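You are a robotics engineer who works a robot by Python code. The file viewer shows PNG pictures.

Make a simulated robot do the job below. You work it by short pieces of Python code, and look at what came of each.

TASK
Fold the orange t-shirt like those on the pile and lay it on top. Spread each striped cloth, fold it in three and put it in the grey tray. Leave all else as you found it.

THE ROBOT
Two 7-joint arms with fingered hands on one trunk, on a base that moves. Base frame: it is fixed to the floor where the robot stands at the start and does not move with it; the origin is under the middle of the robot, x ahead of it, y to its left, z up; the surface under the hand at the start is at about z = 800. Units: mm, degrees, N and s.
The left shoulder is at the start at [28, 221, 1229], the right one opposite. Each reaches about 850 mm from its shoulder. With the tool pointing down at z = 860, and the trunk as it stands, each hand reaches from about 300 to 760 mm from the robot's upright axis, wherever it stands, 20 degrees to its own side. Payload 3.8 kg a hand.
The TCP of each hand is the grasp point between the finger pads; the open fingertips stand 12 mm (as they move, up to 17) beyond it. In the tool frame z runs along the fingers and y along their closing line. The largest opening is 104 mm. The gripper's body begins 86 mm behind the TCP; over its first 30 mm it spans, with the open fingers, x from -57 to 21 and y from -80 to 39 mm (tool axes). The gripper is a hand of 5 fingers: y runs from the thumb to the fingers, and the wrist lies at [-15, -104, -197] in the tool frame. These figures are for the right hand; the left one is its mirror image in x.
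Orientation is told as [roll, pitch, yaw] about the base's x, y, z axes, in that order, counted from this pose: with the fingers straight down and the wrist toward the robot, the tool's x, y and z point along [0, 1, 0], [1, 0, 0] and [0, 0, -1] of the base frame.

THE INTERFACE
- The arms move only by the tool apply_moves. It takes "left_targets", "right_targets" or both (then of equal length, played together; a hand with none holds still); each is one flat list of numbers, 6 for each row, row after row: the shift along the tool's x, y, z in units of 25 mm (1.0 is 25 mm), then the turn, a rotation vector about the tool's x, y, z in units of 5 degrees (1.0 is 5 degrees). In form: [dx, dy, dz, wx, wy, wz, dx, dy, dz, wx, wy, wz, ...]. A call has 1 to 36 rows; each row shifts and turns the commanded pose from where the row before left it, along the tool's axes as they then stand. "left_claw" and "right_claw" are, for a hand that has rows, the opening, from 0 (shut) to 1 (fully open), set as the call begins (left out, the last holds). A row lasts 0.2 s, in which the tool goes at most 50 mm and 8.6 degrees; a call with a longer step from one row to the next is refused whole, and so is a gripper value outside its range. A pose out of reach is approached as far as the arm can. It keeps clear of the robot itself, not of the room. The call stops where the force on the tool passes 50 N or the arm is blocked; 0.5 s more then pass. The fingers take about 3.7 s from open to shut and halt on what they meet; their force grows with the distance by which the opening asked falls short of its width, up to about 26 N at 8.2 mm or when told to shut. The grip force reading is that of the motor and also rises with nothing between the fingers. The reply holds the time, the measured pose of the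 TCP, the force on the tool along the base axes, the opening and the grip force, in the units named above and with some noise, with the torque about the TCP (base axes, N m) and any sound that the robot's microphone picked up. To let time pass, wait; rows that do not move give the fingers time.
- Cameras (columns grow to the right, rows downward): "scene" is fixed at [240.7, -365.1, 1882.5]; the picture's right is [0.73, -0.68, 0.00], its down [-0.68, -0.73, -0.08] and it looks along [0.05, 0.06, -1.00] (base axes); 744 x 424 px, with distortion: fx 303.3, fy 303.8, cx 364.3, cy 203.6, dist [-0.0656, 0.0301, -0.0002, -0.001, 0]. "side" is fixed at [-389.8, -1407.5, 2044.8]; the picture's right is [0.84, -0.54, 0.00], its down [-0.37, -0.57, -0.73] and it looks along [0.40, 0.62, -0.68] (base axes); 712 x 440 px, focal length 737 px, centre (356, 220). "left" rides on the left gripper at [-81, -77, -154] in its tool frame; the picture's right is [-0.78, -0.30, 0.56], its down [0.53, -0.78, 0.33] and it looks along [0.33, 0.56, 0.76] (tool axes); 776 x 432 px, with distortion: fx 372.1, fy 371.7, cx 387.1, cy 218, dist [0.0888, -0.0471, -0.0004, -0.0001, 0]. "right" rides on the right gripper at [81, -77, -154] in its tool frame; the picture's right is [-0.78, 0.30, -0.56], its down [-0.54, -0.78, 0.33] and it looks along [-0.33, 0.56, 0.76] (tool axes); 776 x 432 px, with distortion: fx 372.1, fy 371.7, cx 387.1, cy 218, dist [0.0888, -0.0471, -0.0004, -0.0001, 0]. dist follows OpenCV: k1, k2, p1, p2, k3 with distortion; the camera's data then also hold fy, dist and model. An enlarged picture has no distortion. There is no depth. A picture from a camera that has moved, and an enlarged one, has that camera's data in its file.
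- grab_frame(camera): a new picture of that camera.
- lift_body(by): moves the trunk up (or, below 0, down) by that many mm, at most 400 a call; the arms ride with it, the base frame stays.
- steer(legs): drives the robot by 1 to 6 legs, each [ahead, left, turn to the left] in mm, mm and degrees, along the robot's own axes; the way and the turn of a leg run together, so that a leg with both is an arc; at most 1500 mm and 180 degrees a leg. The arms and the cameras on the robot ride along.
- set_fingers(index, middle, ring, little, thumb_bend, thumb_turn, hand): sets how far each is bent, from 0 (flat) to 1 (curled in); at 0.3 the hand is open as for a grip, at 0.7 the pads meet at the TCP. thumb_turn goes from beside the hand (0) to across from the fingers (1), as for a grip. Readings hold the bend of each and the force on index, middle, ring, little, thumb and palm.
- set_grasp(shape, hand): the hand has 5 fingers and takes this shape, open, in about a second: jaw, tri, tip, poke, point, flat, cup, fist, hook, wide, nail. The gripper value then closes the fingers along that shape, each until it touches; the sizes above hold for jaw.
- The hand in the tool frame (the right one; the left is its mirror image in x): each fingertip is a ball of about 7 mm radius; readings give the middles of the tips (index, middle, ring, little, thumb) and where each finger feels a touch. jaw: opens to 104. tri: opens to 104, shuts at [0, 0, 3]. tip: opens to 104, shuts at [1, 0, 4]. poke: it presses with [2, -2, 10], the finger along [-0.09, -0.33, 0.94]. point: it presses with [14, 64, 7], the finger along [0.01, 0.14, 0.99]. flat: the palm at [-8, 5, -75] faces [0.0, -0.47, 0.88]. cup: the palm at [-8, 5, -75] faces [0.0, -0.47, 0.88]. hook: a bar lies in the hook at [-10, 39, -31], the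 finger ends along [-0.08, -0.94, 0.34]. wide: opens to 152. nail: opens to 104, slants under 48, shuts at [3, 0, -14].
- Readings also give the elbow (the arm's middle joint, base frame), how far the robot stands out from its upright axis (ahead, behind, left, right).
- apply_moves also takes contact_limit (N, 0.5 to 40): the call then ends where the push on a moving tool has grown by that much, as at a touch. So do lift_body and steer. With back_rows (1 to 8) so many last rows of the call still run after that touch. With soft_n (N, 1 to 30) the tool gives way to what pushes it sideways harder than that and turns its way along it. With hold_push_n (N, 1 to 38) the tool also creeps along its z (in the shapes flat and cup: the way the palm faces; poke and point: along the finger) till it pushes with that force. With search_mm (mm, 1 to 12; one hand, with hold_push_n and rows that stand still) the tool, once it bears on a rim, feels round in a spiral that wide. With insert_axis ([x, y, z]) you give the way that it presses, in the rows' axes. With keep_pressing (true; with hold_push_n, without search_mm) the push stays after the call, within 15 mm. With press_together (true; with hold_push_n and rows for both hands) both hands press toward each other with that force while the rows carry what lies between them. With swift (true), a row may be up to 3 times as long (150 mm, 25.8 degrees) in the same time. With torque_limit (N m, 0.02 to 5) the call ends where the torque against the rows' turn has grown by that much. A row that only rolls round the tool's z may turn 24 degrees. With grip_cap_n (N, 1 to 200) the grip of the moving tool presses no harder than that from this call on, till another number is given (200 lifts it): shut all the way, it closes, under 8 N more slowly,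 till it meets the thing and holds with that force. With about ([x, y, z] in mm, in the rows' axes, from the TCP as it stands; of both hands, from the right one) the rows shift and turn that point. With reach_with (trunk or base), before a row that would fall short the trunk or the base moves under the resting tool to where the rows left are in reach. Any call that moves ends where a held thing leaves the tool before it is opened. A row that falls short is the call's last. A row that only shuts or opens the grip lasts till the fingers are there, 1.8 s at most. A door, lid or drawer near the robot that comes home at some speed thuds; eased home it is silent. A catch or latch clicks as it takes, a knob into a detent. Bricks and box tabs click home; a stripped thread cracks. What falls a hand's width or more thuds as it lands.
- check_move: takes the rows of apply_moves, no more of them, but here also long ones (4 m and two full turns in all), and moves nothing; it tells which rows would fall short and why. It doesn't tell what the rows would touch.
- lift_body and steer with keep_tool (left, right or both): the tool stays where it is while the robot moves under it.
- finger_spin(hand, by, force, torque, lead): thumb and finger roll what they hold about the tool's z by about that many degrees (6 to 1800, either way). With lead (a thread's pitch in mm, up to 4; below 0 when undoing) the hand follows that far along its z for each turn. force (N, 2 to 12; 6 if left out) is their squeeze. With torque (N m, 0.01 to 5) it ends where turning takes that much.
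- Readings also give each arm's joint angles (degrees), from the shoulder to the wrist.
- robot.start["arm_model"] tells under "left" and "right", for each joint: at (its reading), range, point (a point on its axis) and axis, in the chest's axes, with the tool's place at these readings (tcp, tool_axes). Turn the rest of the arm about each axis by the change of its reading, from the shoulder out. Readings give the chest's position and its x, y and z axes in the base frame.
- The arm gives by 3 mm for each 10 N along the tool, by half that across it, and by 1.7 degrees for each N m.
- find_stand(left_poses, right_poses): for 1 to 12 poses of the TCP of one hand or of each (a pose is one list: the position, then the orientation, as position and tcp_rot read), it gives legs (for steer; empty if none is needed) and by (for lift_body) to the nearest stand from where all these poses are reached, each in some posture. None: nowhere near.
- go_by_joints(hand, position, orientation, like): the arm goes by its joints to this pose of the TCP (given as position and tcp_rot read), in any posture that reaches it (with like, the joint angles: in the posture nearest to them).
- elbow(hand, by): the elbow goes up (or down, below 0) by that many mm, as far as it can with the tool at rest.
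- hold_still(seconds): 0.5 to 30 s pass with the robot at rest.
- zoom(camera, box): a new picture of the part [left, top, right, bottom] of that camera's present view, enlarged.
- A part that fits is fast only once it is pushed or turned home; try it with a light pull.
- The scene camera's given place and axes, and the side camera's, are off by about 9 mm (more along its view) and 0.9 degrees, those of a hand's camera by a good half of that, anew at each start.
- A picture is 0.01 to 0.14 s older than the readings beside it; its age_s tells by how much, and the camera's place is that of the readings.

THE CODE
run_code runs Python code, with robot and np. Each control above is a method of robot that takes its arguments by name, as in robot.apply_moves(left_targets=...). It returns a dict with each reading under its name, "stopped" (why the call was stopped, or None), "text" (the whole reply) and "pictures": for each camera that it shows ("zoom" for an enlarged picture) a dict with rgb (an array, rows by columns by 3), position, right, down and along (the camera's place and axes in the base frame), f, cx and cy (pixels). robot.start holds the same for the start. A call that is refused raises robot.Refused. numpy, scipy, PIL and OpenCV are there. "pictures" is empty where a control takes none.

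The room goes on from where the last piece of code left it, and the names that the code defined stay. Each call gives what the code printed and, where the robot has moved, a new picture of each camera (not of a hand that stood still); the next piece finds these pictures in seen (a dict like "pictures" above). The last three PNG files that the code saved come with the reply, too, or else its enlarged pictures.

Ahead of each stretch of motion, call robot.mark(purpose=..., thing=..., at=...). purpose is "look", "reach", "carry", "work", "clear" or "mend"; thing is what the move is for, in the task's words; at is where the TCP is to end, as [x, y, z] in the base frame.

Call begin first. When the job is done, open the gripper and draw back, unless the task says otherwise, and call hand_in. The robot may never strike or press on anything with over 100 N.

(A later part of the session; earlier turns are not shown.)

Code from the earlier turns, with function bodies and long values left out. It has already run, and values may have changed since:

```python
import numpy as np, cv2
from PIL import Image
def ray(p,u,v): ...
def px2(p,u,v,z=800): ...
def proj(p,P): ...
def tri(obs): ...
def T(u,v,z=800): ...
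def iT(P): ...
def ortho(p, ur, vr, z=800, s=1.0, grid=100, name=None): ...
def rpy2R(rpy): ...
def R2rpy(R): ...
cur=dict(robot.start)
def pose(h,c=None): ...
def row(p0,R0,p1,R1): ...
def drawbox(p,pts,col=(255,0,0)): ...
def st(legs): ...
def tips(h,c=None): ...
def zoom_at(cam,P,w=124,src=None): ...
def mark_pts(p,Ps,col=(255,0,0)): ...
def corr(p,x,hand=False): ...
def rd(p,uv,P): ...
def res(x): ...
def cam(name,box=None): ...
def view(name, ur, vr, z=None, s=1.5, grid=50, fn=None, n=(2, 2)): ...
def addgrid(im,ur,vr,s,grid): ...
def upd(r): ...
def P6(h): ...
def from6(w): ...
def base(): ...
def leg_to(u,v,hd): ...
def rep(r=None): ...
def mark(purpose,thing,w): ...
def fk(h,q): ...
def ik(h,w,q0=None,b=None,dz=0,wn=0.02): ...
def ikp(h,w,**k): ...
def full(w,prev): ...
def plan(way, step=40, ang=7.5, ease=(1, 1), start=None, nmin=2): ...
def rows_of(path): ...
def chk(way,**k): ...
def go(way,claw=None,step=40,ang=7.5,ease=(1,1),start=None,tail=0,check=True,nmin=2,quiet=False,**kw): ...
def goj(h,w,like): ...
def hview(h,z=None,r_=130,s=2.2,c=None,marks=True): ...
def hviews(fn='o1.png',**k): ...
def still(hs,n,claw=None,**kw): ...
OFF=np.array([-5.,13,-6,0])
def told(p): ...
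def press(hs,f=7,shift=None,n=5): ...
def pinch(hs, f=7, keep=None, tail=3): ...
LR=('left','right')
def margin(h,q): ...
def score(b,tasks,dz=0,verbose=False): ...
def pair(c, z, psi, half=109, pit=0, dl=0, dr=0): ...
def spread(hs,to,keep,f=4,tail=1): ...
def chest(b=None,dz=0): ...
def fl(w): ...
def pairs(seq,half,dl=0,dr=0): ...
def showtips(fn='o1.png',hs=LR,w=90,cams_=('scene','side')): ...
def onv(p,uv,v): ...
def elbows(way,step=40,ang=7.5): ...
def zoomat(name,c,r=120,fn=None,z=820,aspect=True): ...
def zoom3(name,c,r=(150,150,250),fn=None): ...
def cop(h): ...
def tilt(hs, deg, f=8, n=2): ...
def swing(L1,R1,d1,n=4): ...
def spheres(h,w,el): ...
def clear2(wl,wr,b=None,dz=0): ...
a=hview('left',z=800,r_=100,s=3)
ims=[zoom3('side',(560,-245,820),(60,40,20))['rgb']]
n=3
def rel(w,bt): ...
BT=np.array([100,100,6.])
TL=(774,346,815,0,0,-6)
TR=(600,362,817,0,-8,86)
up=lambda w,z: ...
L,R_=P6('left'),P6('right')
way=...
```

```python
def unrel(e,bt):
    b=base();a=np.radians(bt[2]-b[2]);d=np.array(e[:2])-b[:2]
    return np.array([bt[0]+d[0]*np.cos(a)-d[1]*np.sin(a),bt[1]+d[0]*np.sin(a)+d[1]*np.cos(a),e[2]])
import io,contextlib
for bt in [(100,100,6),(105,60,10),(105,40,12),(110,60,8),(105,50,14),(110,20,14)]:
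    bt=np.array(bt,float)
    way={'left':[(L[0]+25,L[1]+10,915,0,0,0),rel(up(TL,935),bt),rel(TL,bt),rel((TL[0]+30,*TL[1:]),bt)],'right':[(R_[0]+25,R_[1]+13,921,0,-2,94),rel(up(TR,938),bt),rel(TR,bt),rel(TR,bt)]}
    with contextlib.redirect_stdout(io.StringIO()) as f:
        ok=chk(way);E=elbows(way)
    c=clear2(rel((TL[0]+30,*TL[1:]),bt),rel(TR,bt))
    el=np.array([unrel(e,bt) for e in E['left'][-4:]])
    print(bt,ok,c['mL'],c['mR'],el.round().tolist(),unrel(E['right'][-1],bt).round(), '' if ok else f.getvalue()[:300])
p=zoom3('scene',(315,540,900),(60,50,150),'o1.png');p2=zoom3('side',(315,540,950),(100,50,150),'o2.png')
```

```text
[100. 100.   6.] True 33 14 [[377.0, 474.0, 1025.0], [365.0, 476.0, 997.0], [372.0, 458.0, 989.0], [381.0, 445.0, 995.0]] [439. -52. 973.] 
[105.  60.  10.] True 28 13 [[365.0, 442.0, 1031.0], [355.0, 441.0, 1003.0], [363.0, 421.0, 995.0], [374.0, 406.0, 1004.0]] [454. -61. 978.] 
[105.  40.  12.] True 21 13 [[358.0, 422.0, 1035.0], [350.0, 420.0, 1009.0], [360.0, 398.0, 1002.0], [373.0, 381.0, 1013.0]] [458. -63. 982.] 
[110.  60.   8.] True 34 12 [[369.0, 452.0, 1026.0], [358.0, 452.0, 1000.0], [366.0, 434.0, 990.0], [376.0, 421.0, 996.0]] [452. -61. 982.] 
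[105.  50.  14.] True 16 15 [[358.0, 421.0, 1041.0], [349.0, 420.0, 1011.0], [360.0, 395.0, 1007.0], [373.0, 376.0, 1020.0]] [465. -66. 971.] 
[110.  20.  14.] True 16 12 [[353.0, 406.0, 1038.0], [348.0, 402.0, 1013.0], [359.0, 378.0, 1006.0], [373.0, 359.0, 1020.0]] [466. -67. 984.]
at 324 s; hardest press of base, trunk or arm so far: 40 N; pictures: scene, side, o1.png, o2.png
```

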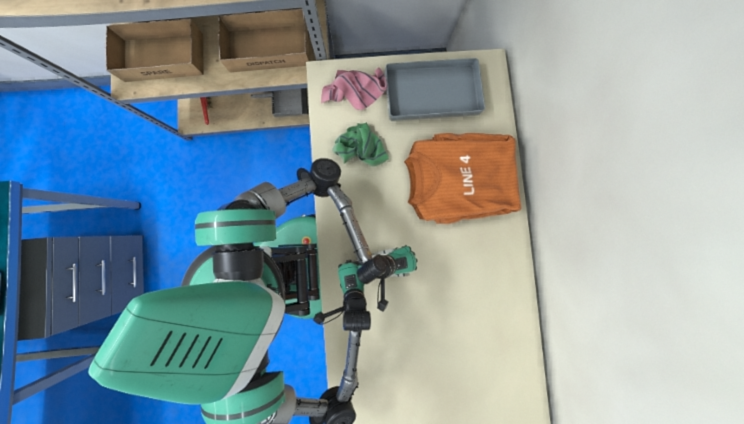

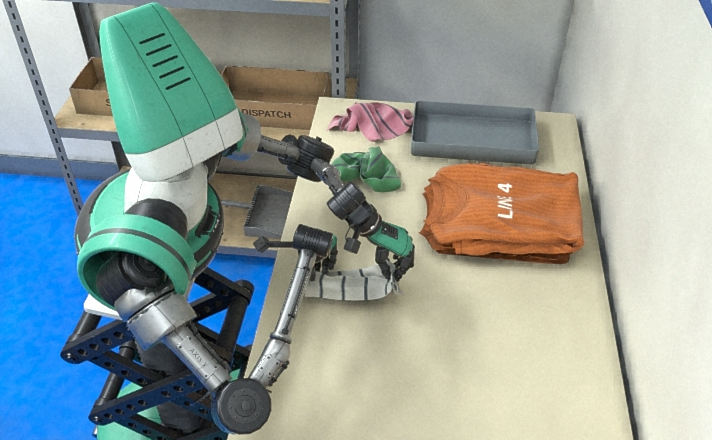

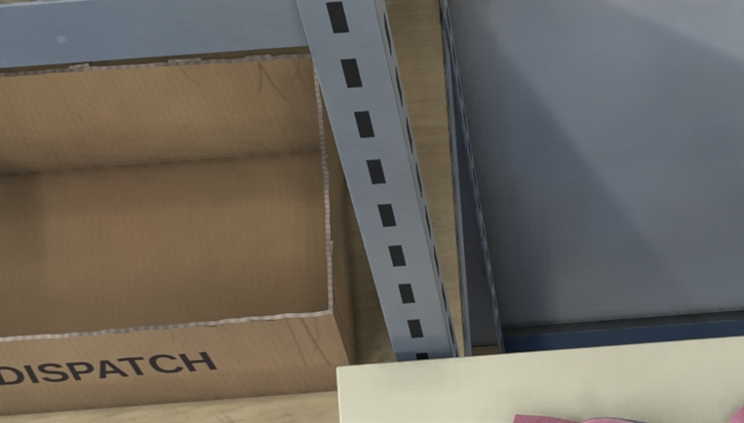

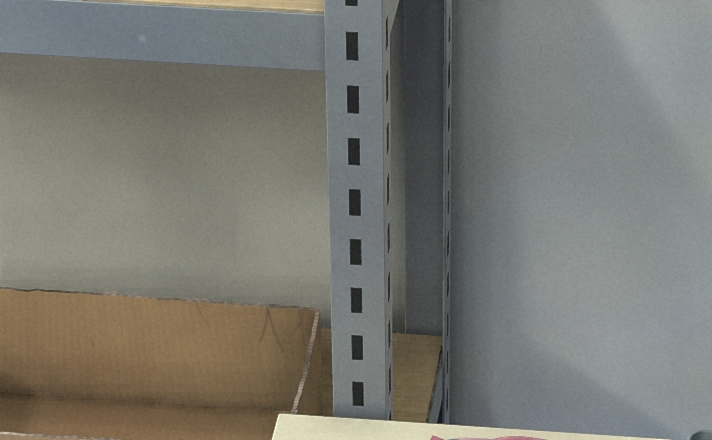

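```python
SD=told(cam('side',[40,230,300,440]));Image.fromarray(SD['rgb']).save('o1.png')
SC=told(cam('scene',[230,200,350,340]));Image.fromarray(SC['rgb']).save('o2.png')
RC=cam('right',[0,0,300,300]);Image.fromarray(RC['rgb']).save('o3.png')
```

```text
at 324 s; hardest press of base, trunk or arm so far: 40 N; pictures: o1.png, o2.png, o3.png
```

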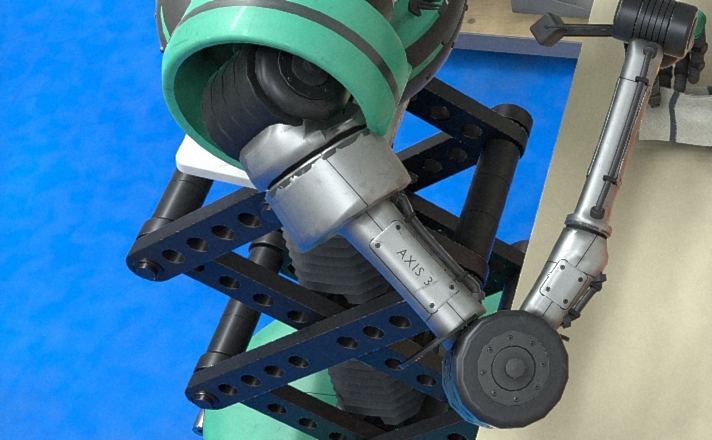

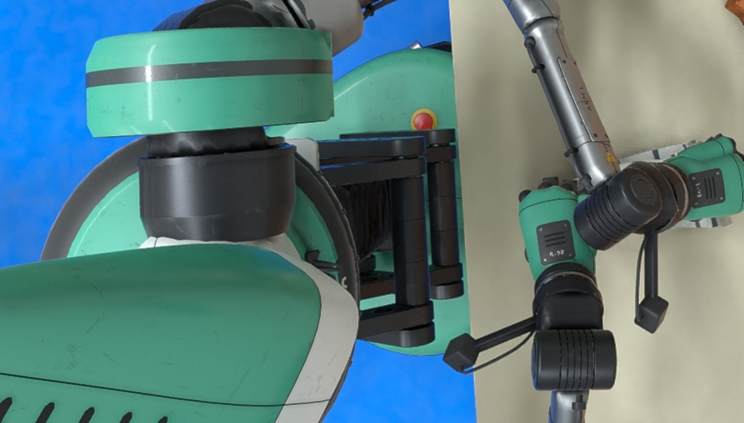

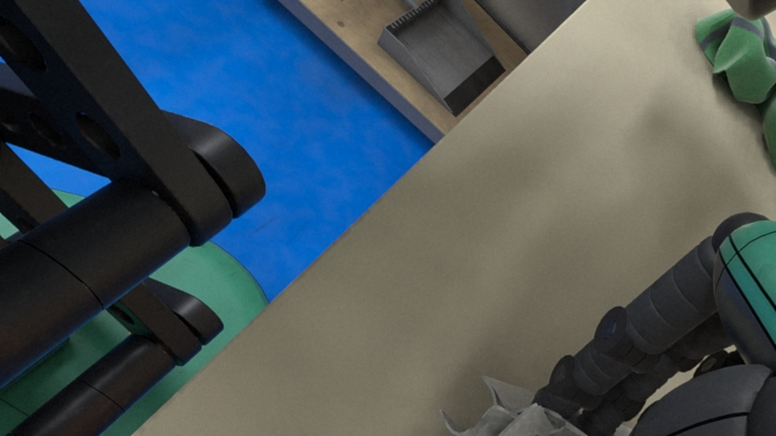

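```python
for obs in [[(SD,510,112),(SC,408,141),(RC,215,160)],[(SD,510,112),(SC,408,141)],[(SC,408,141),(RC,215,160)]]:
    X,e=tri(obs);print(iT(X).round(),np.round(e,1))
for z in (680,700,720): print(z,iT(px2(SC,433,338,z)).round(),iT(px2(SC,425,141,z)).round(),iT(px2(SC,318,150,z+130)).round())
for v in (-400,-390,-380): print(np.round(onv(SD,(147,268),v)),np.round(onv(SD,(275,200),v)))
```

```text
[ 176. -172.  710.] [2.5 6.8 4.9]
[ 179. -170.  710.] [4.5 4.5]
[ 177. -172.  707.] [5.7 5.7]
680 [ 193. -423.  680.] [ 199. -173.  680.] [  99. -167.  810.]
700 [ 197. -418.  700.] [ 203. -172.  700.] [ 105. -166.  830.]
720 [ 200. -413.  720.] [ 206. -171.  720.] [ 111. -166.  850.]
[-180. -400.  667.] [  -5. -400.  809.]
[-189. -390.  653.] [ -12. -390.  796.]
[-197. -380.  638.] [ -18. -380.  783.]
at 324 s; hardest press of base, trunk or arm so far: 40 N; pictures: none, as the robot has not moved
```

```python
BT=np.array([105,40,12.])
mark('carry','grey striped cloth',(687,354,817))
L,R_=P6('left'),P6('right')
way={'left':[(L[0]+25,L[1]+5,915,0,0,-2),rel(up(TL,935),BT)],'right':[(R_[0]+26,R_[1]+16,921,0,-2,92),rel(up(TR,938),BT)]}
r=go(way,step=35)
print('left elbow at tray',unrel(iT(cur['left_elbow']),BT).round(),'right',unrel(iT(cur['right_elbow']),BT).round(),leg_to(*BT))
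WZ=zoom3('side',(640,-150,900),(150,120,40),'o3.png')
```

```text
rows 11 ['every row is in reach']
stopped: None | t 326.9 []
left [758.2, -141.0, 934.8, -0.1, 0.0, -18.2] F [-0.1, 0.4, -0.5] w 0.0 g 25.9 ff [0.0, 0.0, 0.0, 0.0, 0.1, 0.0] q [81, 21, -43, 61, 48, -75, 6] el [369.0, 10.0, 1028.0]
right [591.9, -90.0, 937.7, -0.1, -7.9, 73.6] F [0.2, -0.2, -0.4] w 0.0 g 26.1 ff [0.0, 0.0, 0.0, 0.1, 0.0, 0.1] q [83, -4, -59, 64, 70, -65, -16] el [380.0, -473.0, 1029.0]
base [39.8, -299.9, -0.2] chest [60.0, -298.0, 1111.0] tilt 11.0
left elbow at tray [ 361.  412. 1028.] right [ 474.  -58. 1029.] [100.15980377560935, 331.99603428337383, 12.15552587132801]
at 327 s; hardest press of base, trunk or arm so far: 40 N; pictures: scene, right, left, side, o3.png
```

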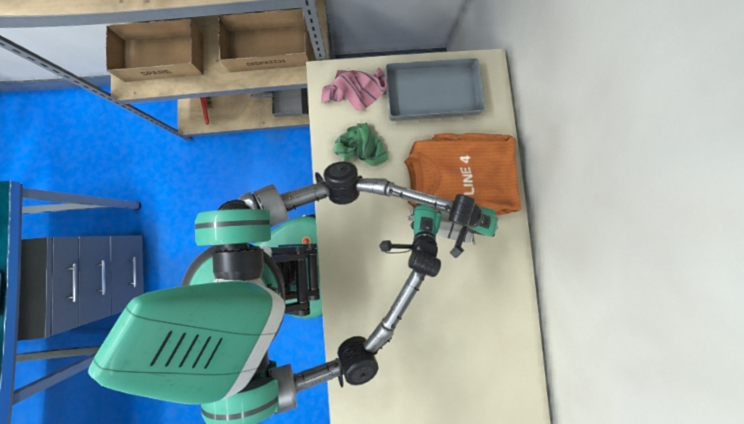

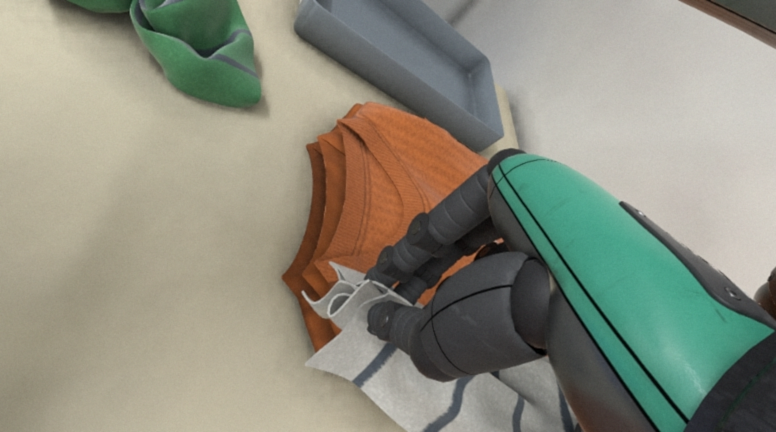

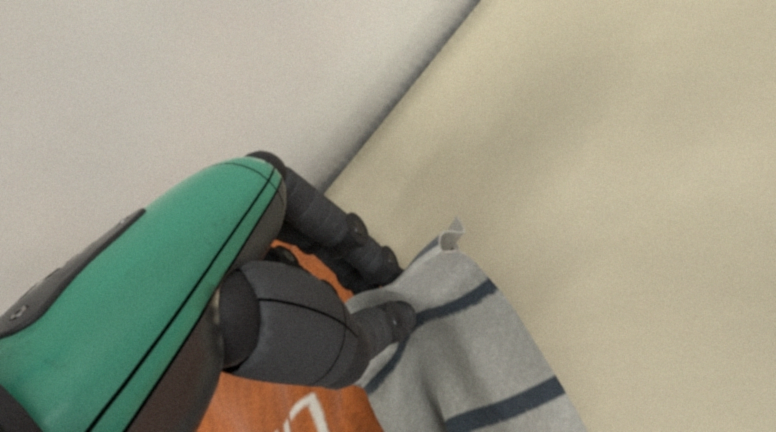

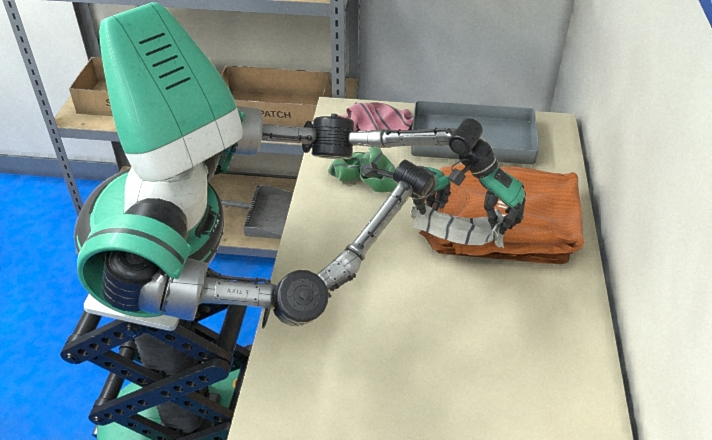

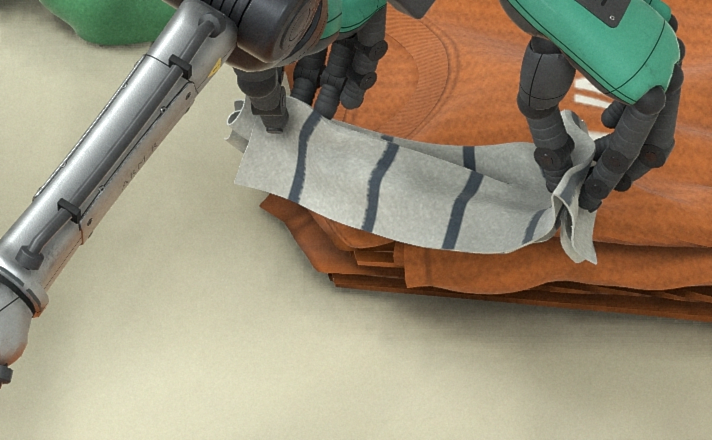

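```python
zb=[onv(told(WZ),(480,252),v)[2] for v in (-175,-160)];print(zb)
if min(zb)>878:
    r=upd(robot.steer(legs=[leg_to(*BT)]));rep(r)
    a=ortho(cam('left'),(540,920),(200,520),840,2,grid=20);b=ortho(cam('right'),(500,880),(200,520),840,2,grid=20);Image.fromarray(np.hstack([a,b])).save('o1.png')
    WZ=zoom3('side',(700,350,880),(190,100,60),'o3.png')
```

```text
[np.float64(908.3152220366442), np.float64(893.5156183256968)]
stopped: None | t 336.6 []
left [771.7, 346.6, 934.5, 0.0, 0.0, -6.1] F [0.0, 0.0, -0.3] w 0.0 g 26.1 ff [0.0, 0.0, 0.0, 0.0, 0.0, 0.1] q [81, 21, -43, 61, 48, -75, 6] el [360.0, 413.0, 1028.0]
right [598.3, 361.0, 937.8, -0.2, -8.0, 85.7] F [-0.3, -0.3, -0.3] w 0.0 g 25.7 ff [0.0, 0.0, 0.0, 0.0, 0.1, 0.0] q [83, -4, -59, 64, 70, -65, -16] el [471.0, -58.0, 1028.0]
base [94.8, 45.2, 12.0] chest [122.0, 47.0, 1111.0] tilt 11.0
at 337 s; hardest press of base, trunk or arm so far: 40 N; pictures: scene, right, left, side, o1.png, o3.png
```

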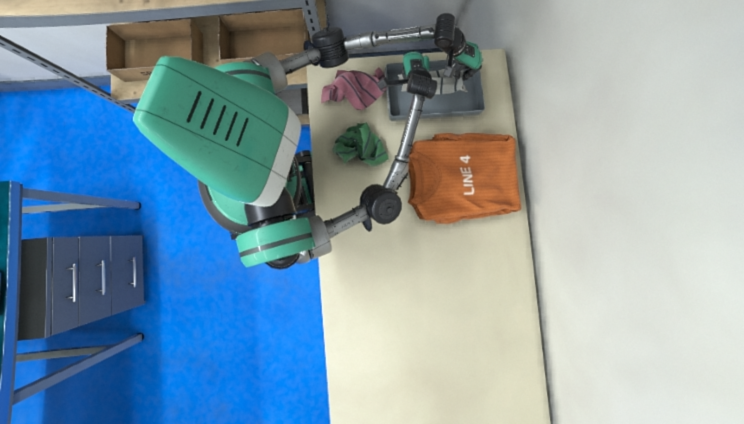

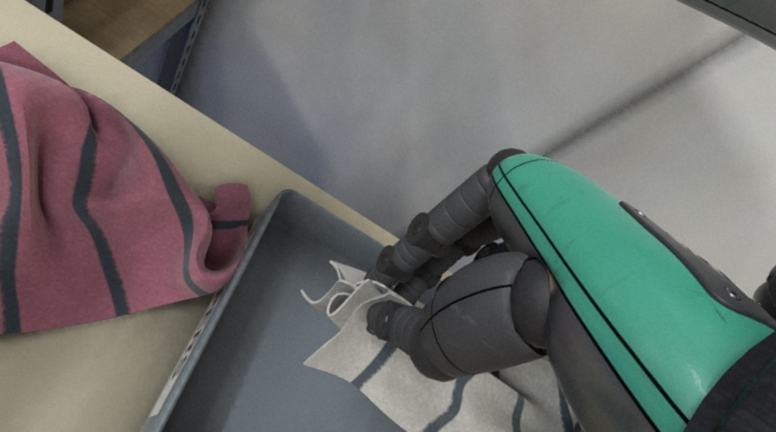

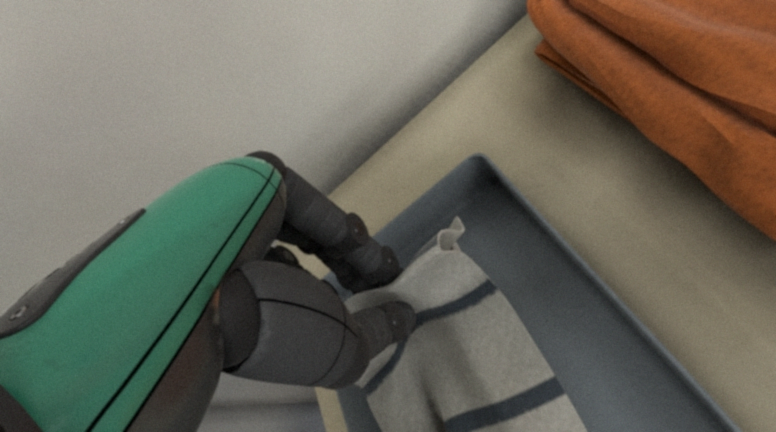

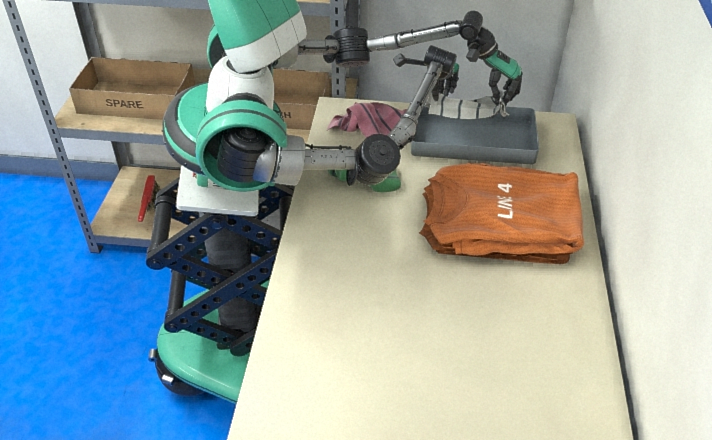

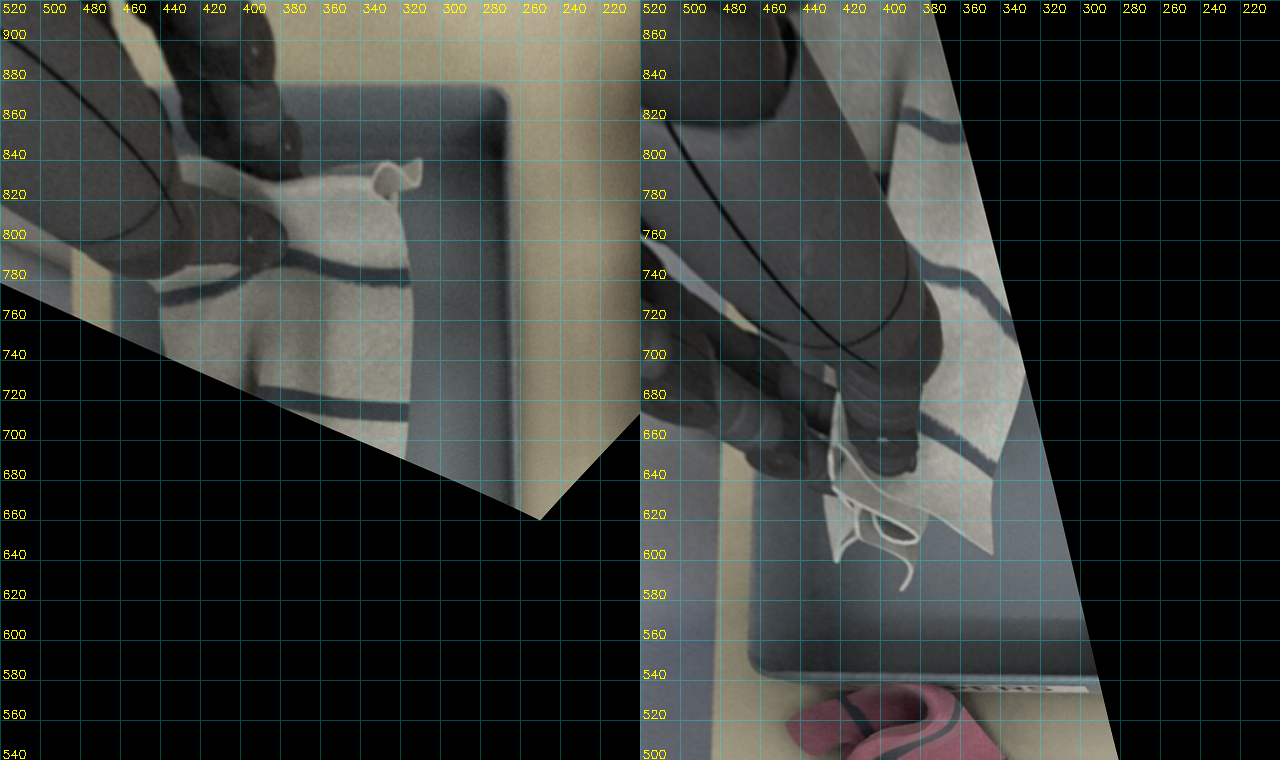

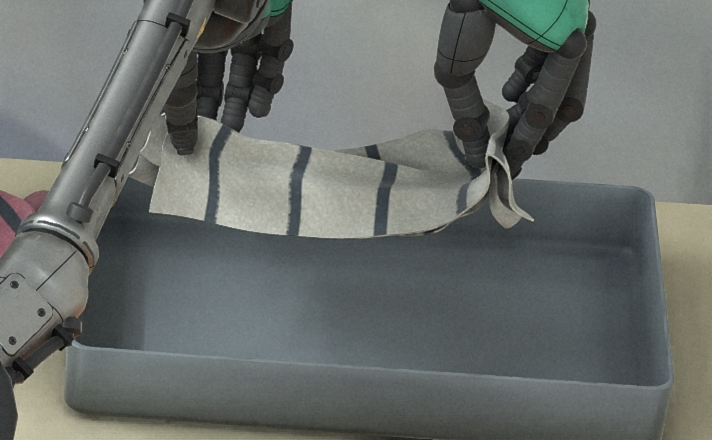

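```python
OFF[:3]=[-8,17,-6]
mark('carry','grey striped cloth',(678,358,815))
way={'left':[(766,346,860,0,0,-6),(765,350,822,0,0,-6)],'right':[(591,362,864,0,-6,86),(590,366,828,0,-3,86)]}
elbows(way)
r=go(way,step=28)
r=press(LR,2,n=3);rep(r)
Image.fromarray(np.hstack([cam('left')['rgb'],cam('right')['rgb']])).save('o1.png')
WZ=zoom3('side',(700,350,830),(170,90,40),'o3.png')
```

```text
left elbow v max 418.0 v min 415.0 z min 982.0 last [338.0, 417.0, 982.0]
right elbow v max -46.0 v min -61.0 z min 998.0 last [456.0, -47.0, 1000.0]
rows 6 ['every row is in reach']
stopped: None | t 338.3 []
left [765.1, 350.1, 822.1, 0.0, 0.0, -6.2] F [0.4, 0.3, -0.3] w 0.0 g 25.8 ff [0.0, 0.0, 0.0, 0.1, 0.1, 0.0] q [70, 22, -45, 61, 46, -64, 5] el [338.0, 415.0, 979.0]
right [589.9, 366.2, 827.9, 0.3, -2.9, 86.1] F [0.1, 0.0, 0.6] w 0.0 g 26.2 ff [0.0, 0.1, 0.0, 0.1, 0.1, 0.0] q [86, -4, -82, 57, 85, -51, -18] el [470.0, -52.0, 1034.0]
base [94.8, 45.2, 12.0] chest [122.0, 47.0, 1111.0] tilt 11.0
stopped: None | t 342.2 []
left [764.9, 350.3, 811.9, 0.0, 0.0, -6.2] F [0.2, 0.3, 0.9] w 0.0 g 26.0 ff [0.0, 0.0, 0.0, 0.0, 0.0, 0.0] q [69, 22, -45, 60, 46, -62, 5] el [337.0, 413.0, 976.0]
right [589.9, 366.4, 821.7, 0.2, -2.9, 86.1] F [-0.2, -0.3, 1.3] w 0.0 g 25.8 ff [0.0, 0.1, 0.1, 0.1, 0.0, 0.1] q [86, -4, -82, 56, 84, -50, -19] el [469.0, -51.0, 1030.0]
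base [94.8, 45.2, 12.0] chest [122.0, 47.0, 1111.0] tilt 11.0
at 342 s; hardest press of base, trunk or arm so far: 40 N; pictures: scene, right, left, side, o1.png, o3.png
```

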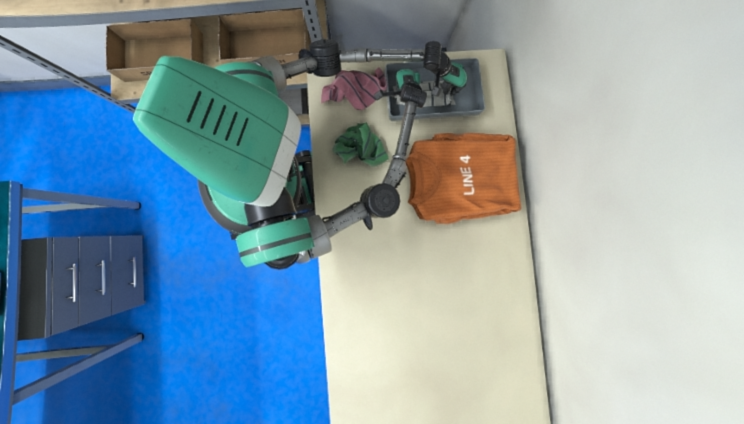

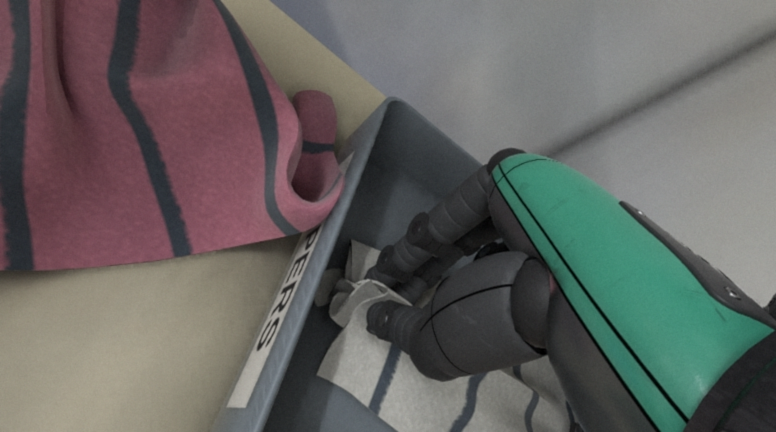

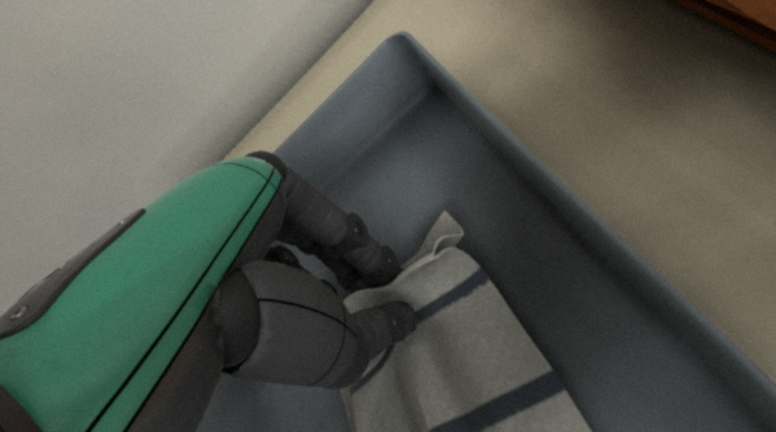

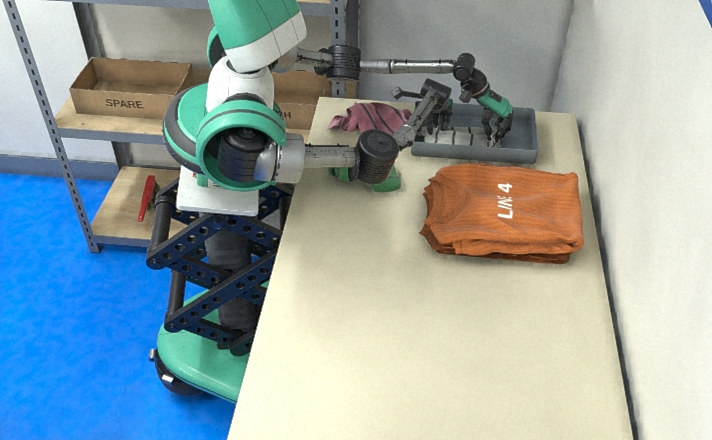

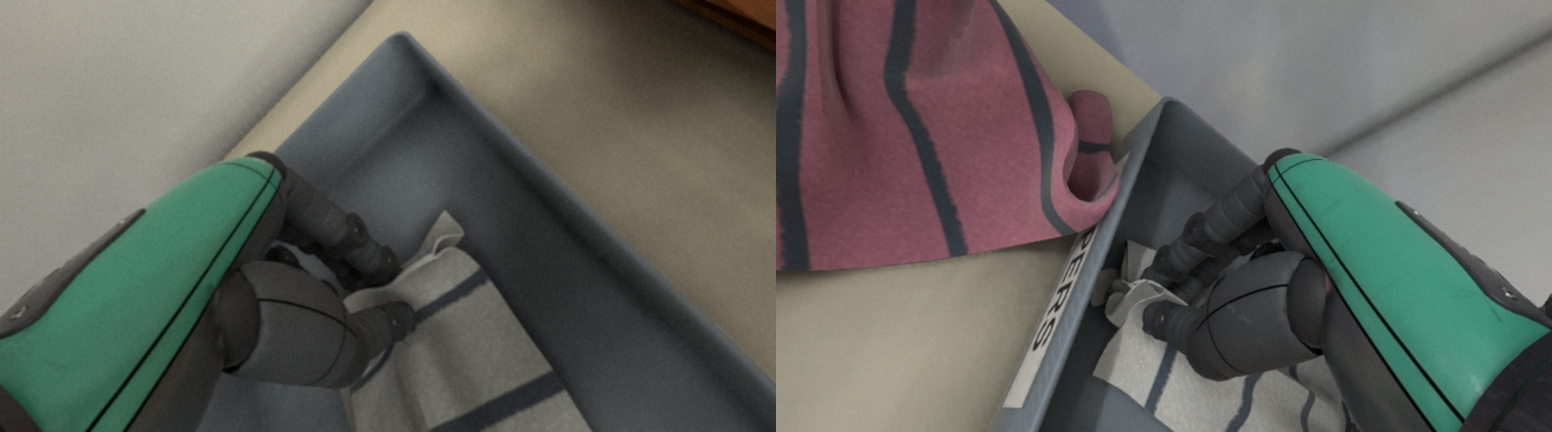

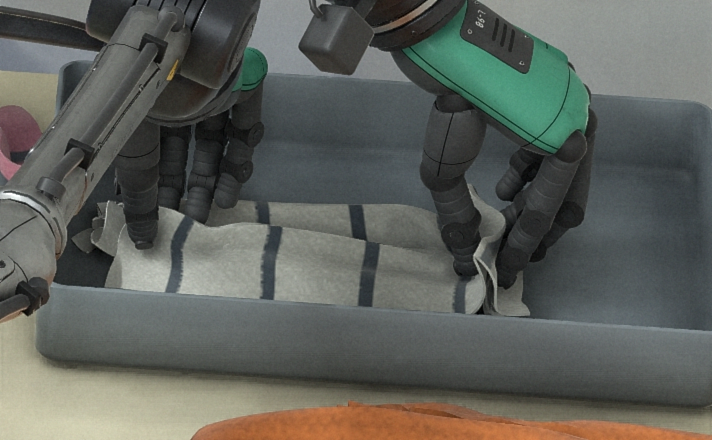

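```python
def opengo(w,claw,n=9):
    r=go(w,claw=claw,nmin=n,ease=(0,0),check=False,quiet=True,tail=1)
    if r['stopped']:
        print(r['stopped']);r=go(w,nmin=max(n-3,2),ease=(0,0),check=False,quiet=True,tail=1)
    return r
mark('clear','grey striped cloth',(690,358,900))
r=opengo({'left':[(798,349,813,0,0,-4)]},{'left':0.56},11)
r=opengo({'right':[(590,365,821,0,-1,87)]},{'right':0.42},8);rep(r)
Image.fromarray(np.hstack([cam('left')['rgb'],cam('right')['rgb']])).save('o1.png')
WZ=zoom3('side',(700,350,830),(170,90,40),'o3.png')
```

```text
stopped: None | t 346.7 []
left [798.3, 348.8, 812.7, -0.1, -0.1, -3.8] F [0.1, 0.2, -0.3] w 58.7 g 0.1 ff [0.1, 0.0, 0.0, 0.1, 0.0, 0.0] q [76, 15, -45, 44, 45, -58, 2] el [365.0, 380.0, 999.0]
right [590.0, 364.6, 820.6, -0.2, -0.9, 86.7] F [-0.2, 0.2, -0.4] w 44.6 g 0.0 ff [0.1, 0.0, 0.0, 0.0, 0.1, 0.1] q [88, -6, -86, 54, 88, -50, -19] el [469.0, -46.0, 1041.0]
base [94.8, 45.2, 12.0] chest [122.0, 47.0, 1111.0] tilt 11.0
at 347 s; hardest press of base, trunk or arm so far: 40 N; pictures: scene, right, left, side, o1.png, o3.png
```

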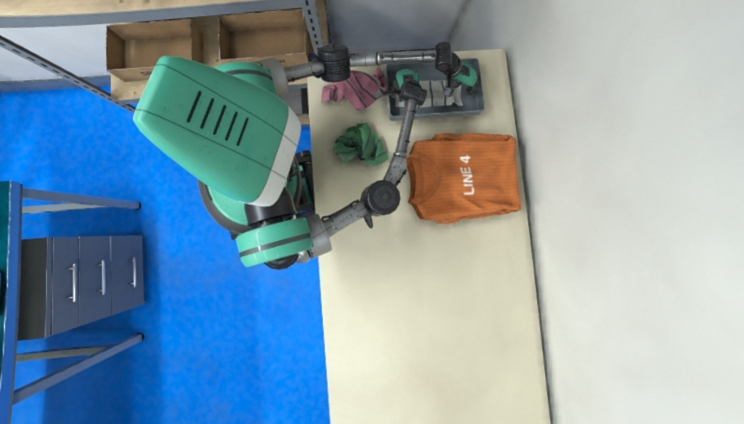

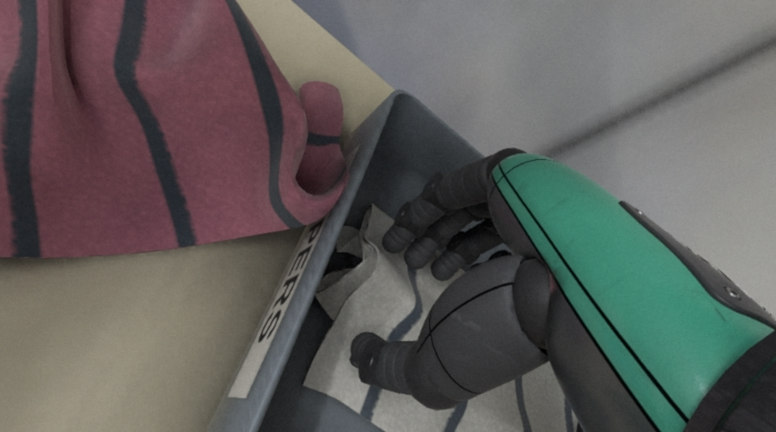

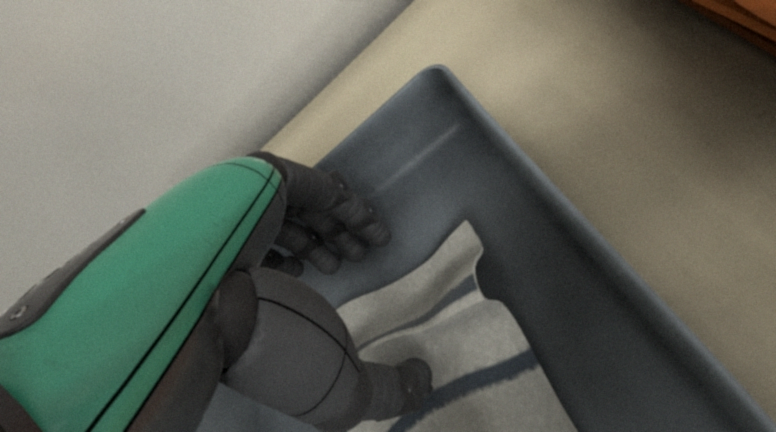

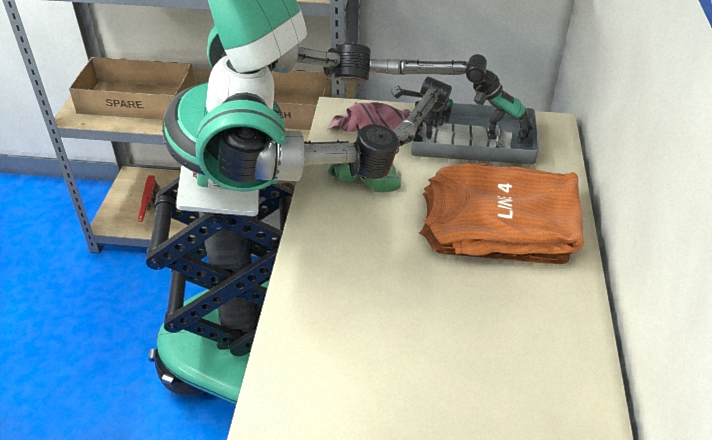

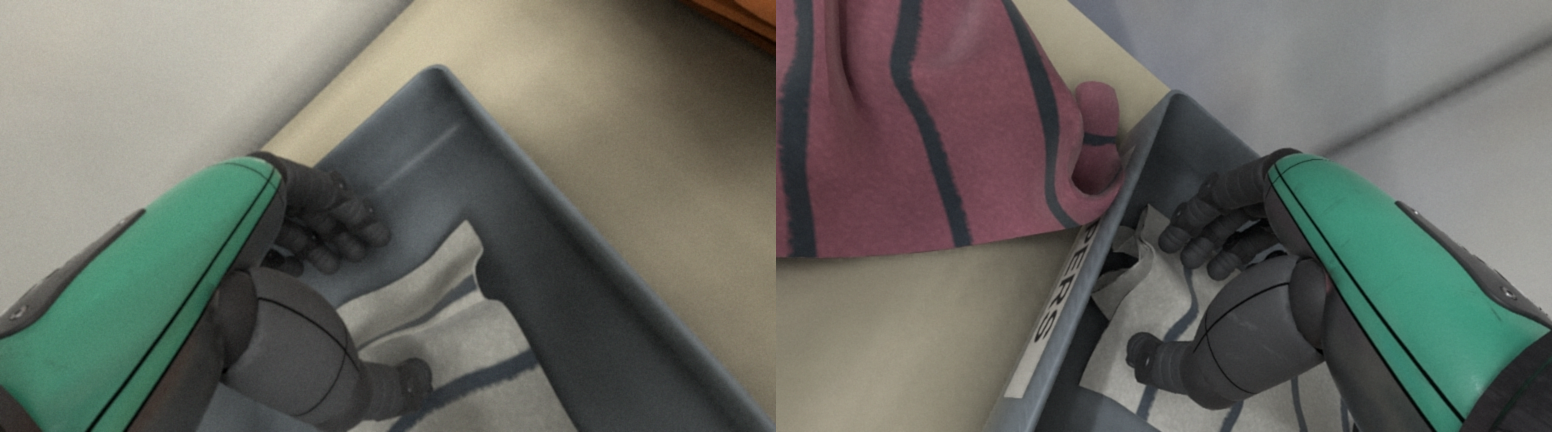

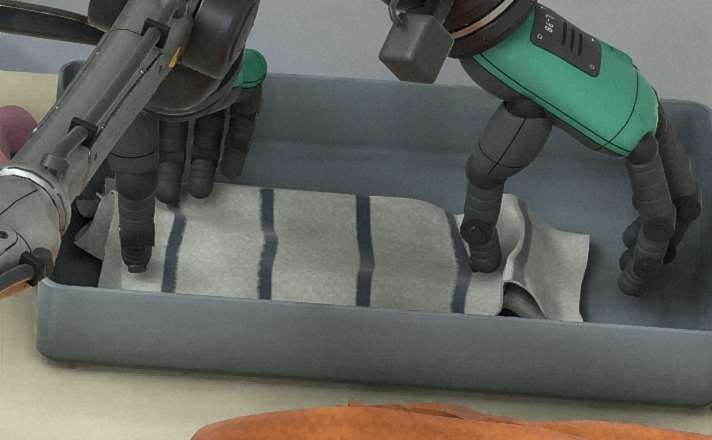

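```python
def bright(im,g=1.6): return np.clip(255*(im/255.)**(1/g),0,255).astype(np.uint8)
Image.fromarray(bright(cam('right',[270,180,470,432])['rgb'])).save('o1.png')
a=ortho(cam('left'),(720,900),(260,440),803,3.5,grid=20);b=ortho(cam('right'),(520,700),(260,440),812,3.5,grid=20);Image.fromarray(bright(np.hstack([a,b]))).save('o2.png')
Image.fromarray(bright(zoom3('side',(580,345,820),(40,50,20))['rgb'])).save('o3.png')
```

```text
at 347 s; hardest press of base, trunk or arm so far: 40 N; pictures: o1.png, o2.png, o3.png
```

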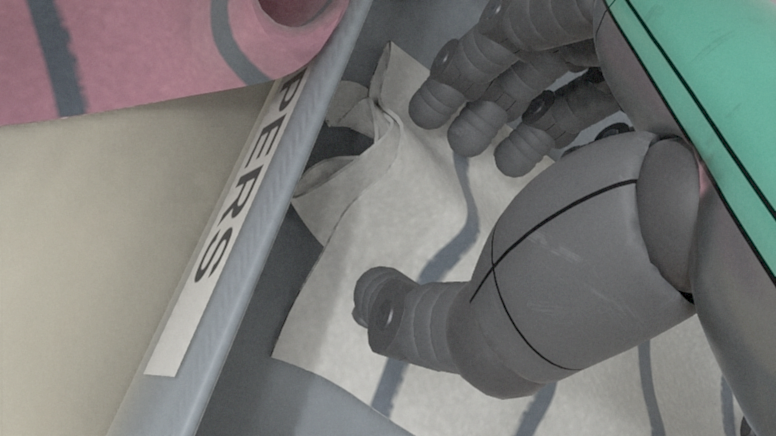

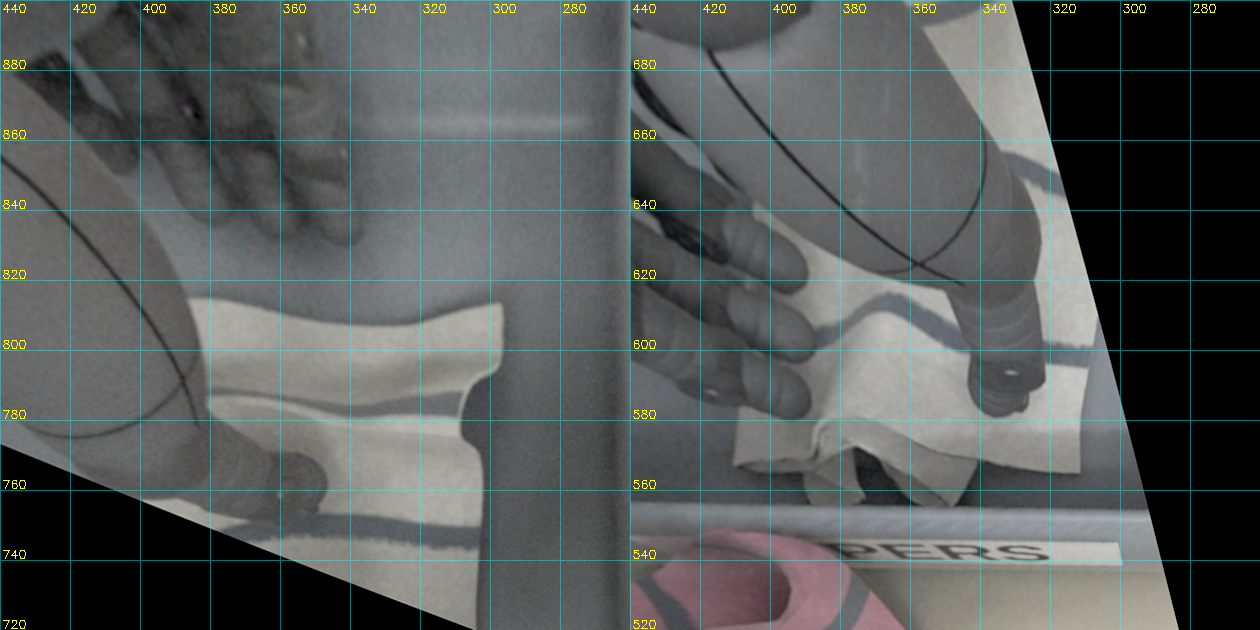

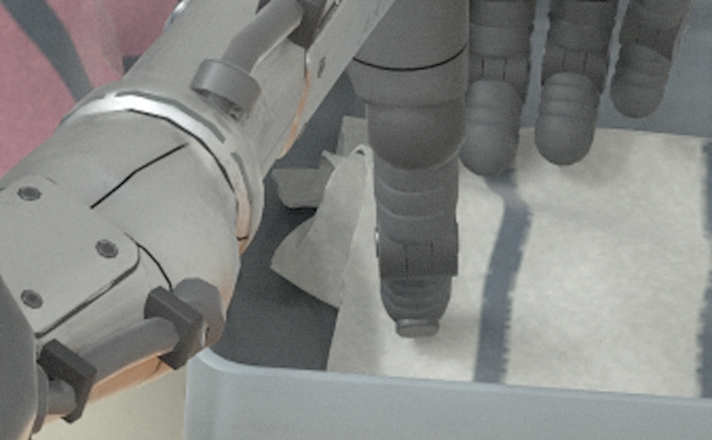

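```python
mark('work','grey striped cloth',(802,347,815))
r=go({'left':[(790,347,832,0,3,-2),(768,344,834,0,6,0),(764,343,818,0,6,0)],'right':[(590,365,820,0,-1,87)]*2+[(590,365,818,0,-1,87)]},step=15,quiet=True)
r=press(LR,4,n=3);rep(r);print(cop('left'))
p,R=pose('left');d=R.T@T(36,0,0)/25/6
r=upd(robot.apply_moves(left_targets=[float(x) for x in list(d)+[0,0,0]]*6,hold_push_n=4));rep(r)
WZ=zoom3('side',(700,350,830),(170,90,40),'o3.png')
Image.fromarray(bright(ortho(cam('left'),(720,900),(260,440),803,3.5,grid=20))).save('o2.png')
```

```text
rows 6 ['every row is in reach']
stopped: None | t 350.7 []
left [763.1, 342.8, 812.9, 0.1, 5.8, -0.1] F [0.4, -0.8, 2.8] w 57.8 g 0.0 ff [0.1, 0.1, 0.1, 0.0, 0.0, 0.0] q [73, 18, -46, 54, 42, -68, 11] el [354.0, 395.0, 988.0]
right [589.7, 365.5, 817.8, 0.2, -1.5, 87.1] F [-0.5, 0.0, 4.5] w 43.6 g 0.0 ff [0.0, 0.0, 0.1, 0.1, 0.0, 0.0] q [87, -6, -85, 54, 88, -50, -21] el [468.0, -45.0, 1038.0]
base [94.8, 45.2, 12.0] chest [122.0, 46.0, 1112.0] tilt 10.9
[-10.8  36.2  -2.9]
stopped: None | t 352.6 []
left [798.4, 342.4, 810.8, 0.1, 5.9, -0.2] F [-0.7, 1.5, 3.9] w 59.1 g 0.1 ff [0.0, 0.0, 0.0, 0.1, 0.2, 0.1] q [82, 8, -45, 30, 43, -61, 2] el [386.0, 348.0, 1026.0]
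right [590.1, 365.5, 817.8, 0.2, -1.5, 87.1] F [0.0, -0.5, 4.1] w 43.6 g 0.0 ff [0.0, 0.0, 0.2, 0.0, 0.0, 0.0] q [87, -6, -85, 54, 88, -50, -21] el [468.0, -45.0, 1038.0]
base [94.8, 45.2, 12.0] chest [122.0, 46.0, 1112.0] tilt 10.9
at 353 s; hardest press of base, trunk or arm so far: 40 N; pictures: scene, left, side, o3.png, o2.png
```

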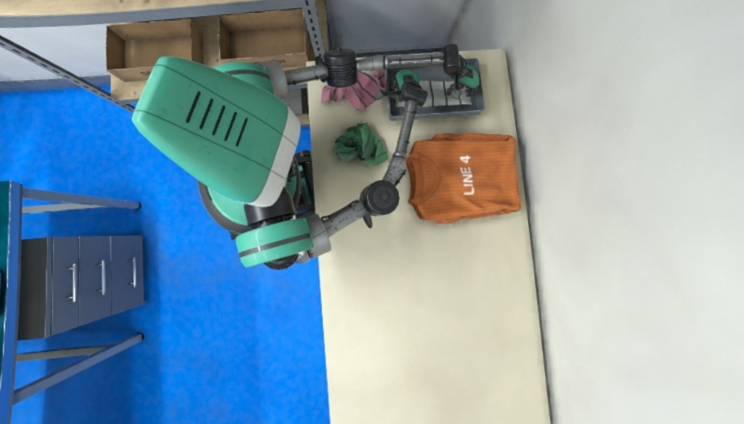

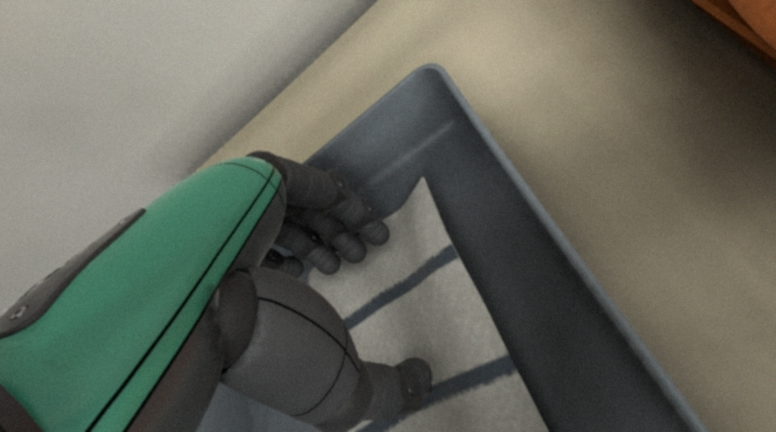

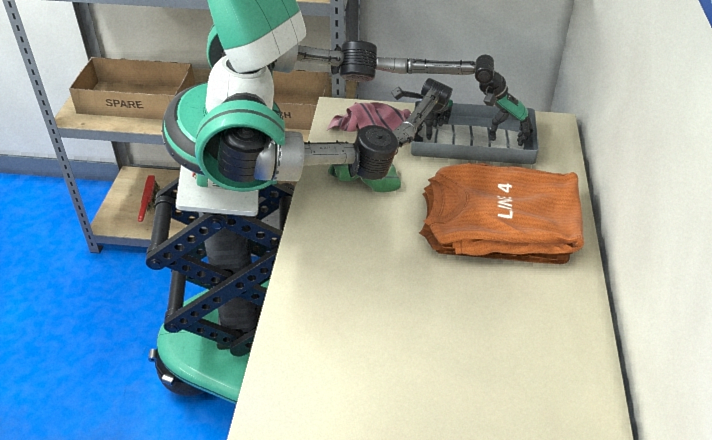

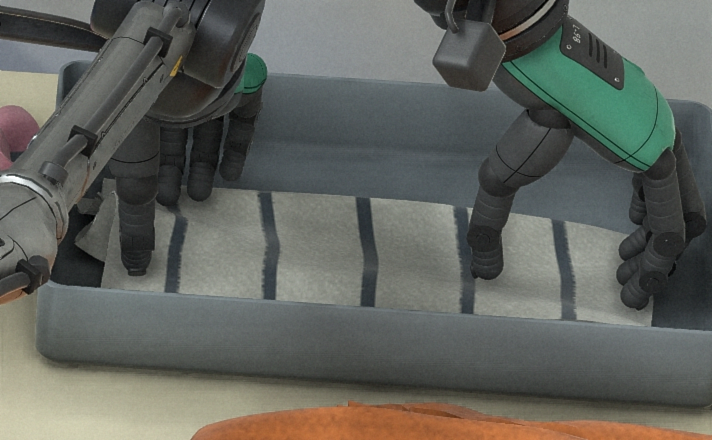

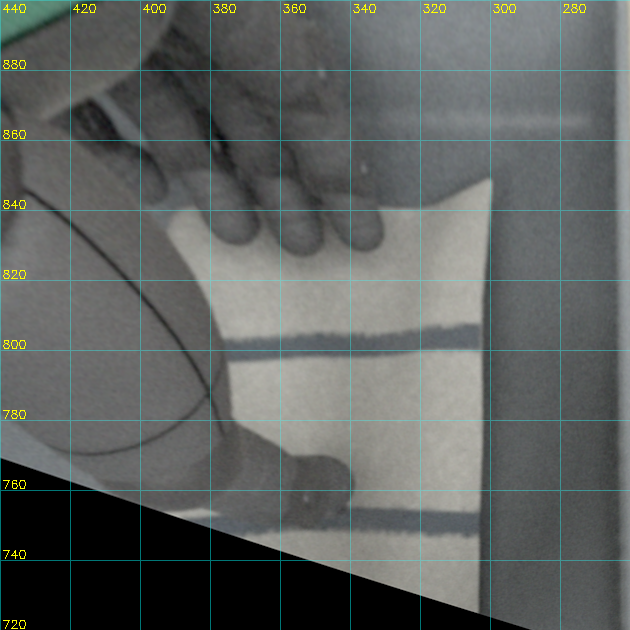

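```python
mark('clear','grey striped cloth',(685,340,930))
way={'left':[(797,342,850,0,3,-2),(785,335,930,0,0,-6)],'right':[(589,363,860,0,-3,86),(580,345,935,0,-6,82)]}
elbows(way)
r=go(way,step=35,claw={'left':0.46,'right':0.46})
view('scene',(280,580),(40,480),z=820,s=2.8,fn='o1.png',n=(1,2),grid=50)
WD=zoom3('side',(430,160,820),(100,80,30),'o2.png');WP=zoom3('side',(430,370,820),(120,80,30),'o3.png')
```

```text
left elbow v max 395.0 v min 357.0 z min 1023.0 last [369.0, 395.0, 1032.0]
right elbow v max -49.0 v min -96.0 z min 1044.0 last [491.0, -96.0, 1080.0]
rows 6 ['every row is in reach']
stopped: None | t 354.4 []
left [785.4, 336.0, 927.9, 0.1, 0.4, -5.9] F [0.3, 0.1, -0.2] w 47.9 g 0.0 ff [0.0, 0.0, 0.0, 0.0, 0.0, 0.1] q [82, 17, -41, 55, 45, -74, 4] el [371.0, 394.0, 1031.0]
right [579.6, 346.0, 933.0, -0.3, -5.6, 82.0] F [-0.1, 0.1, -0.3] w 47.5 g 0.1 ff [0.1, 0.0, 0.0, 0.0, 0.0, 0.0] q [97, 5, -82, 74, 85, -54, -2] el [493.0, -94.0, 1087.0]
base [94.8, 45.2, 12.0] chest [122.0, 47.0, 1111.0] tilt 11.0
at 354 s; hardest press of base, trunk or arm so far: 40 N; pictures: scene, right, left, side, o1.png, o2.png, o3.png
```

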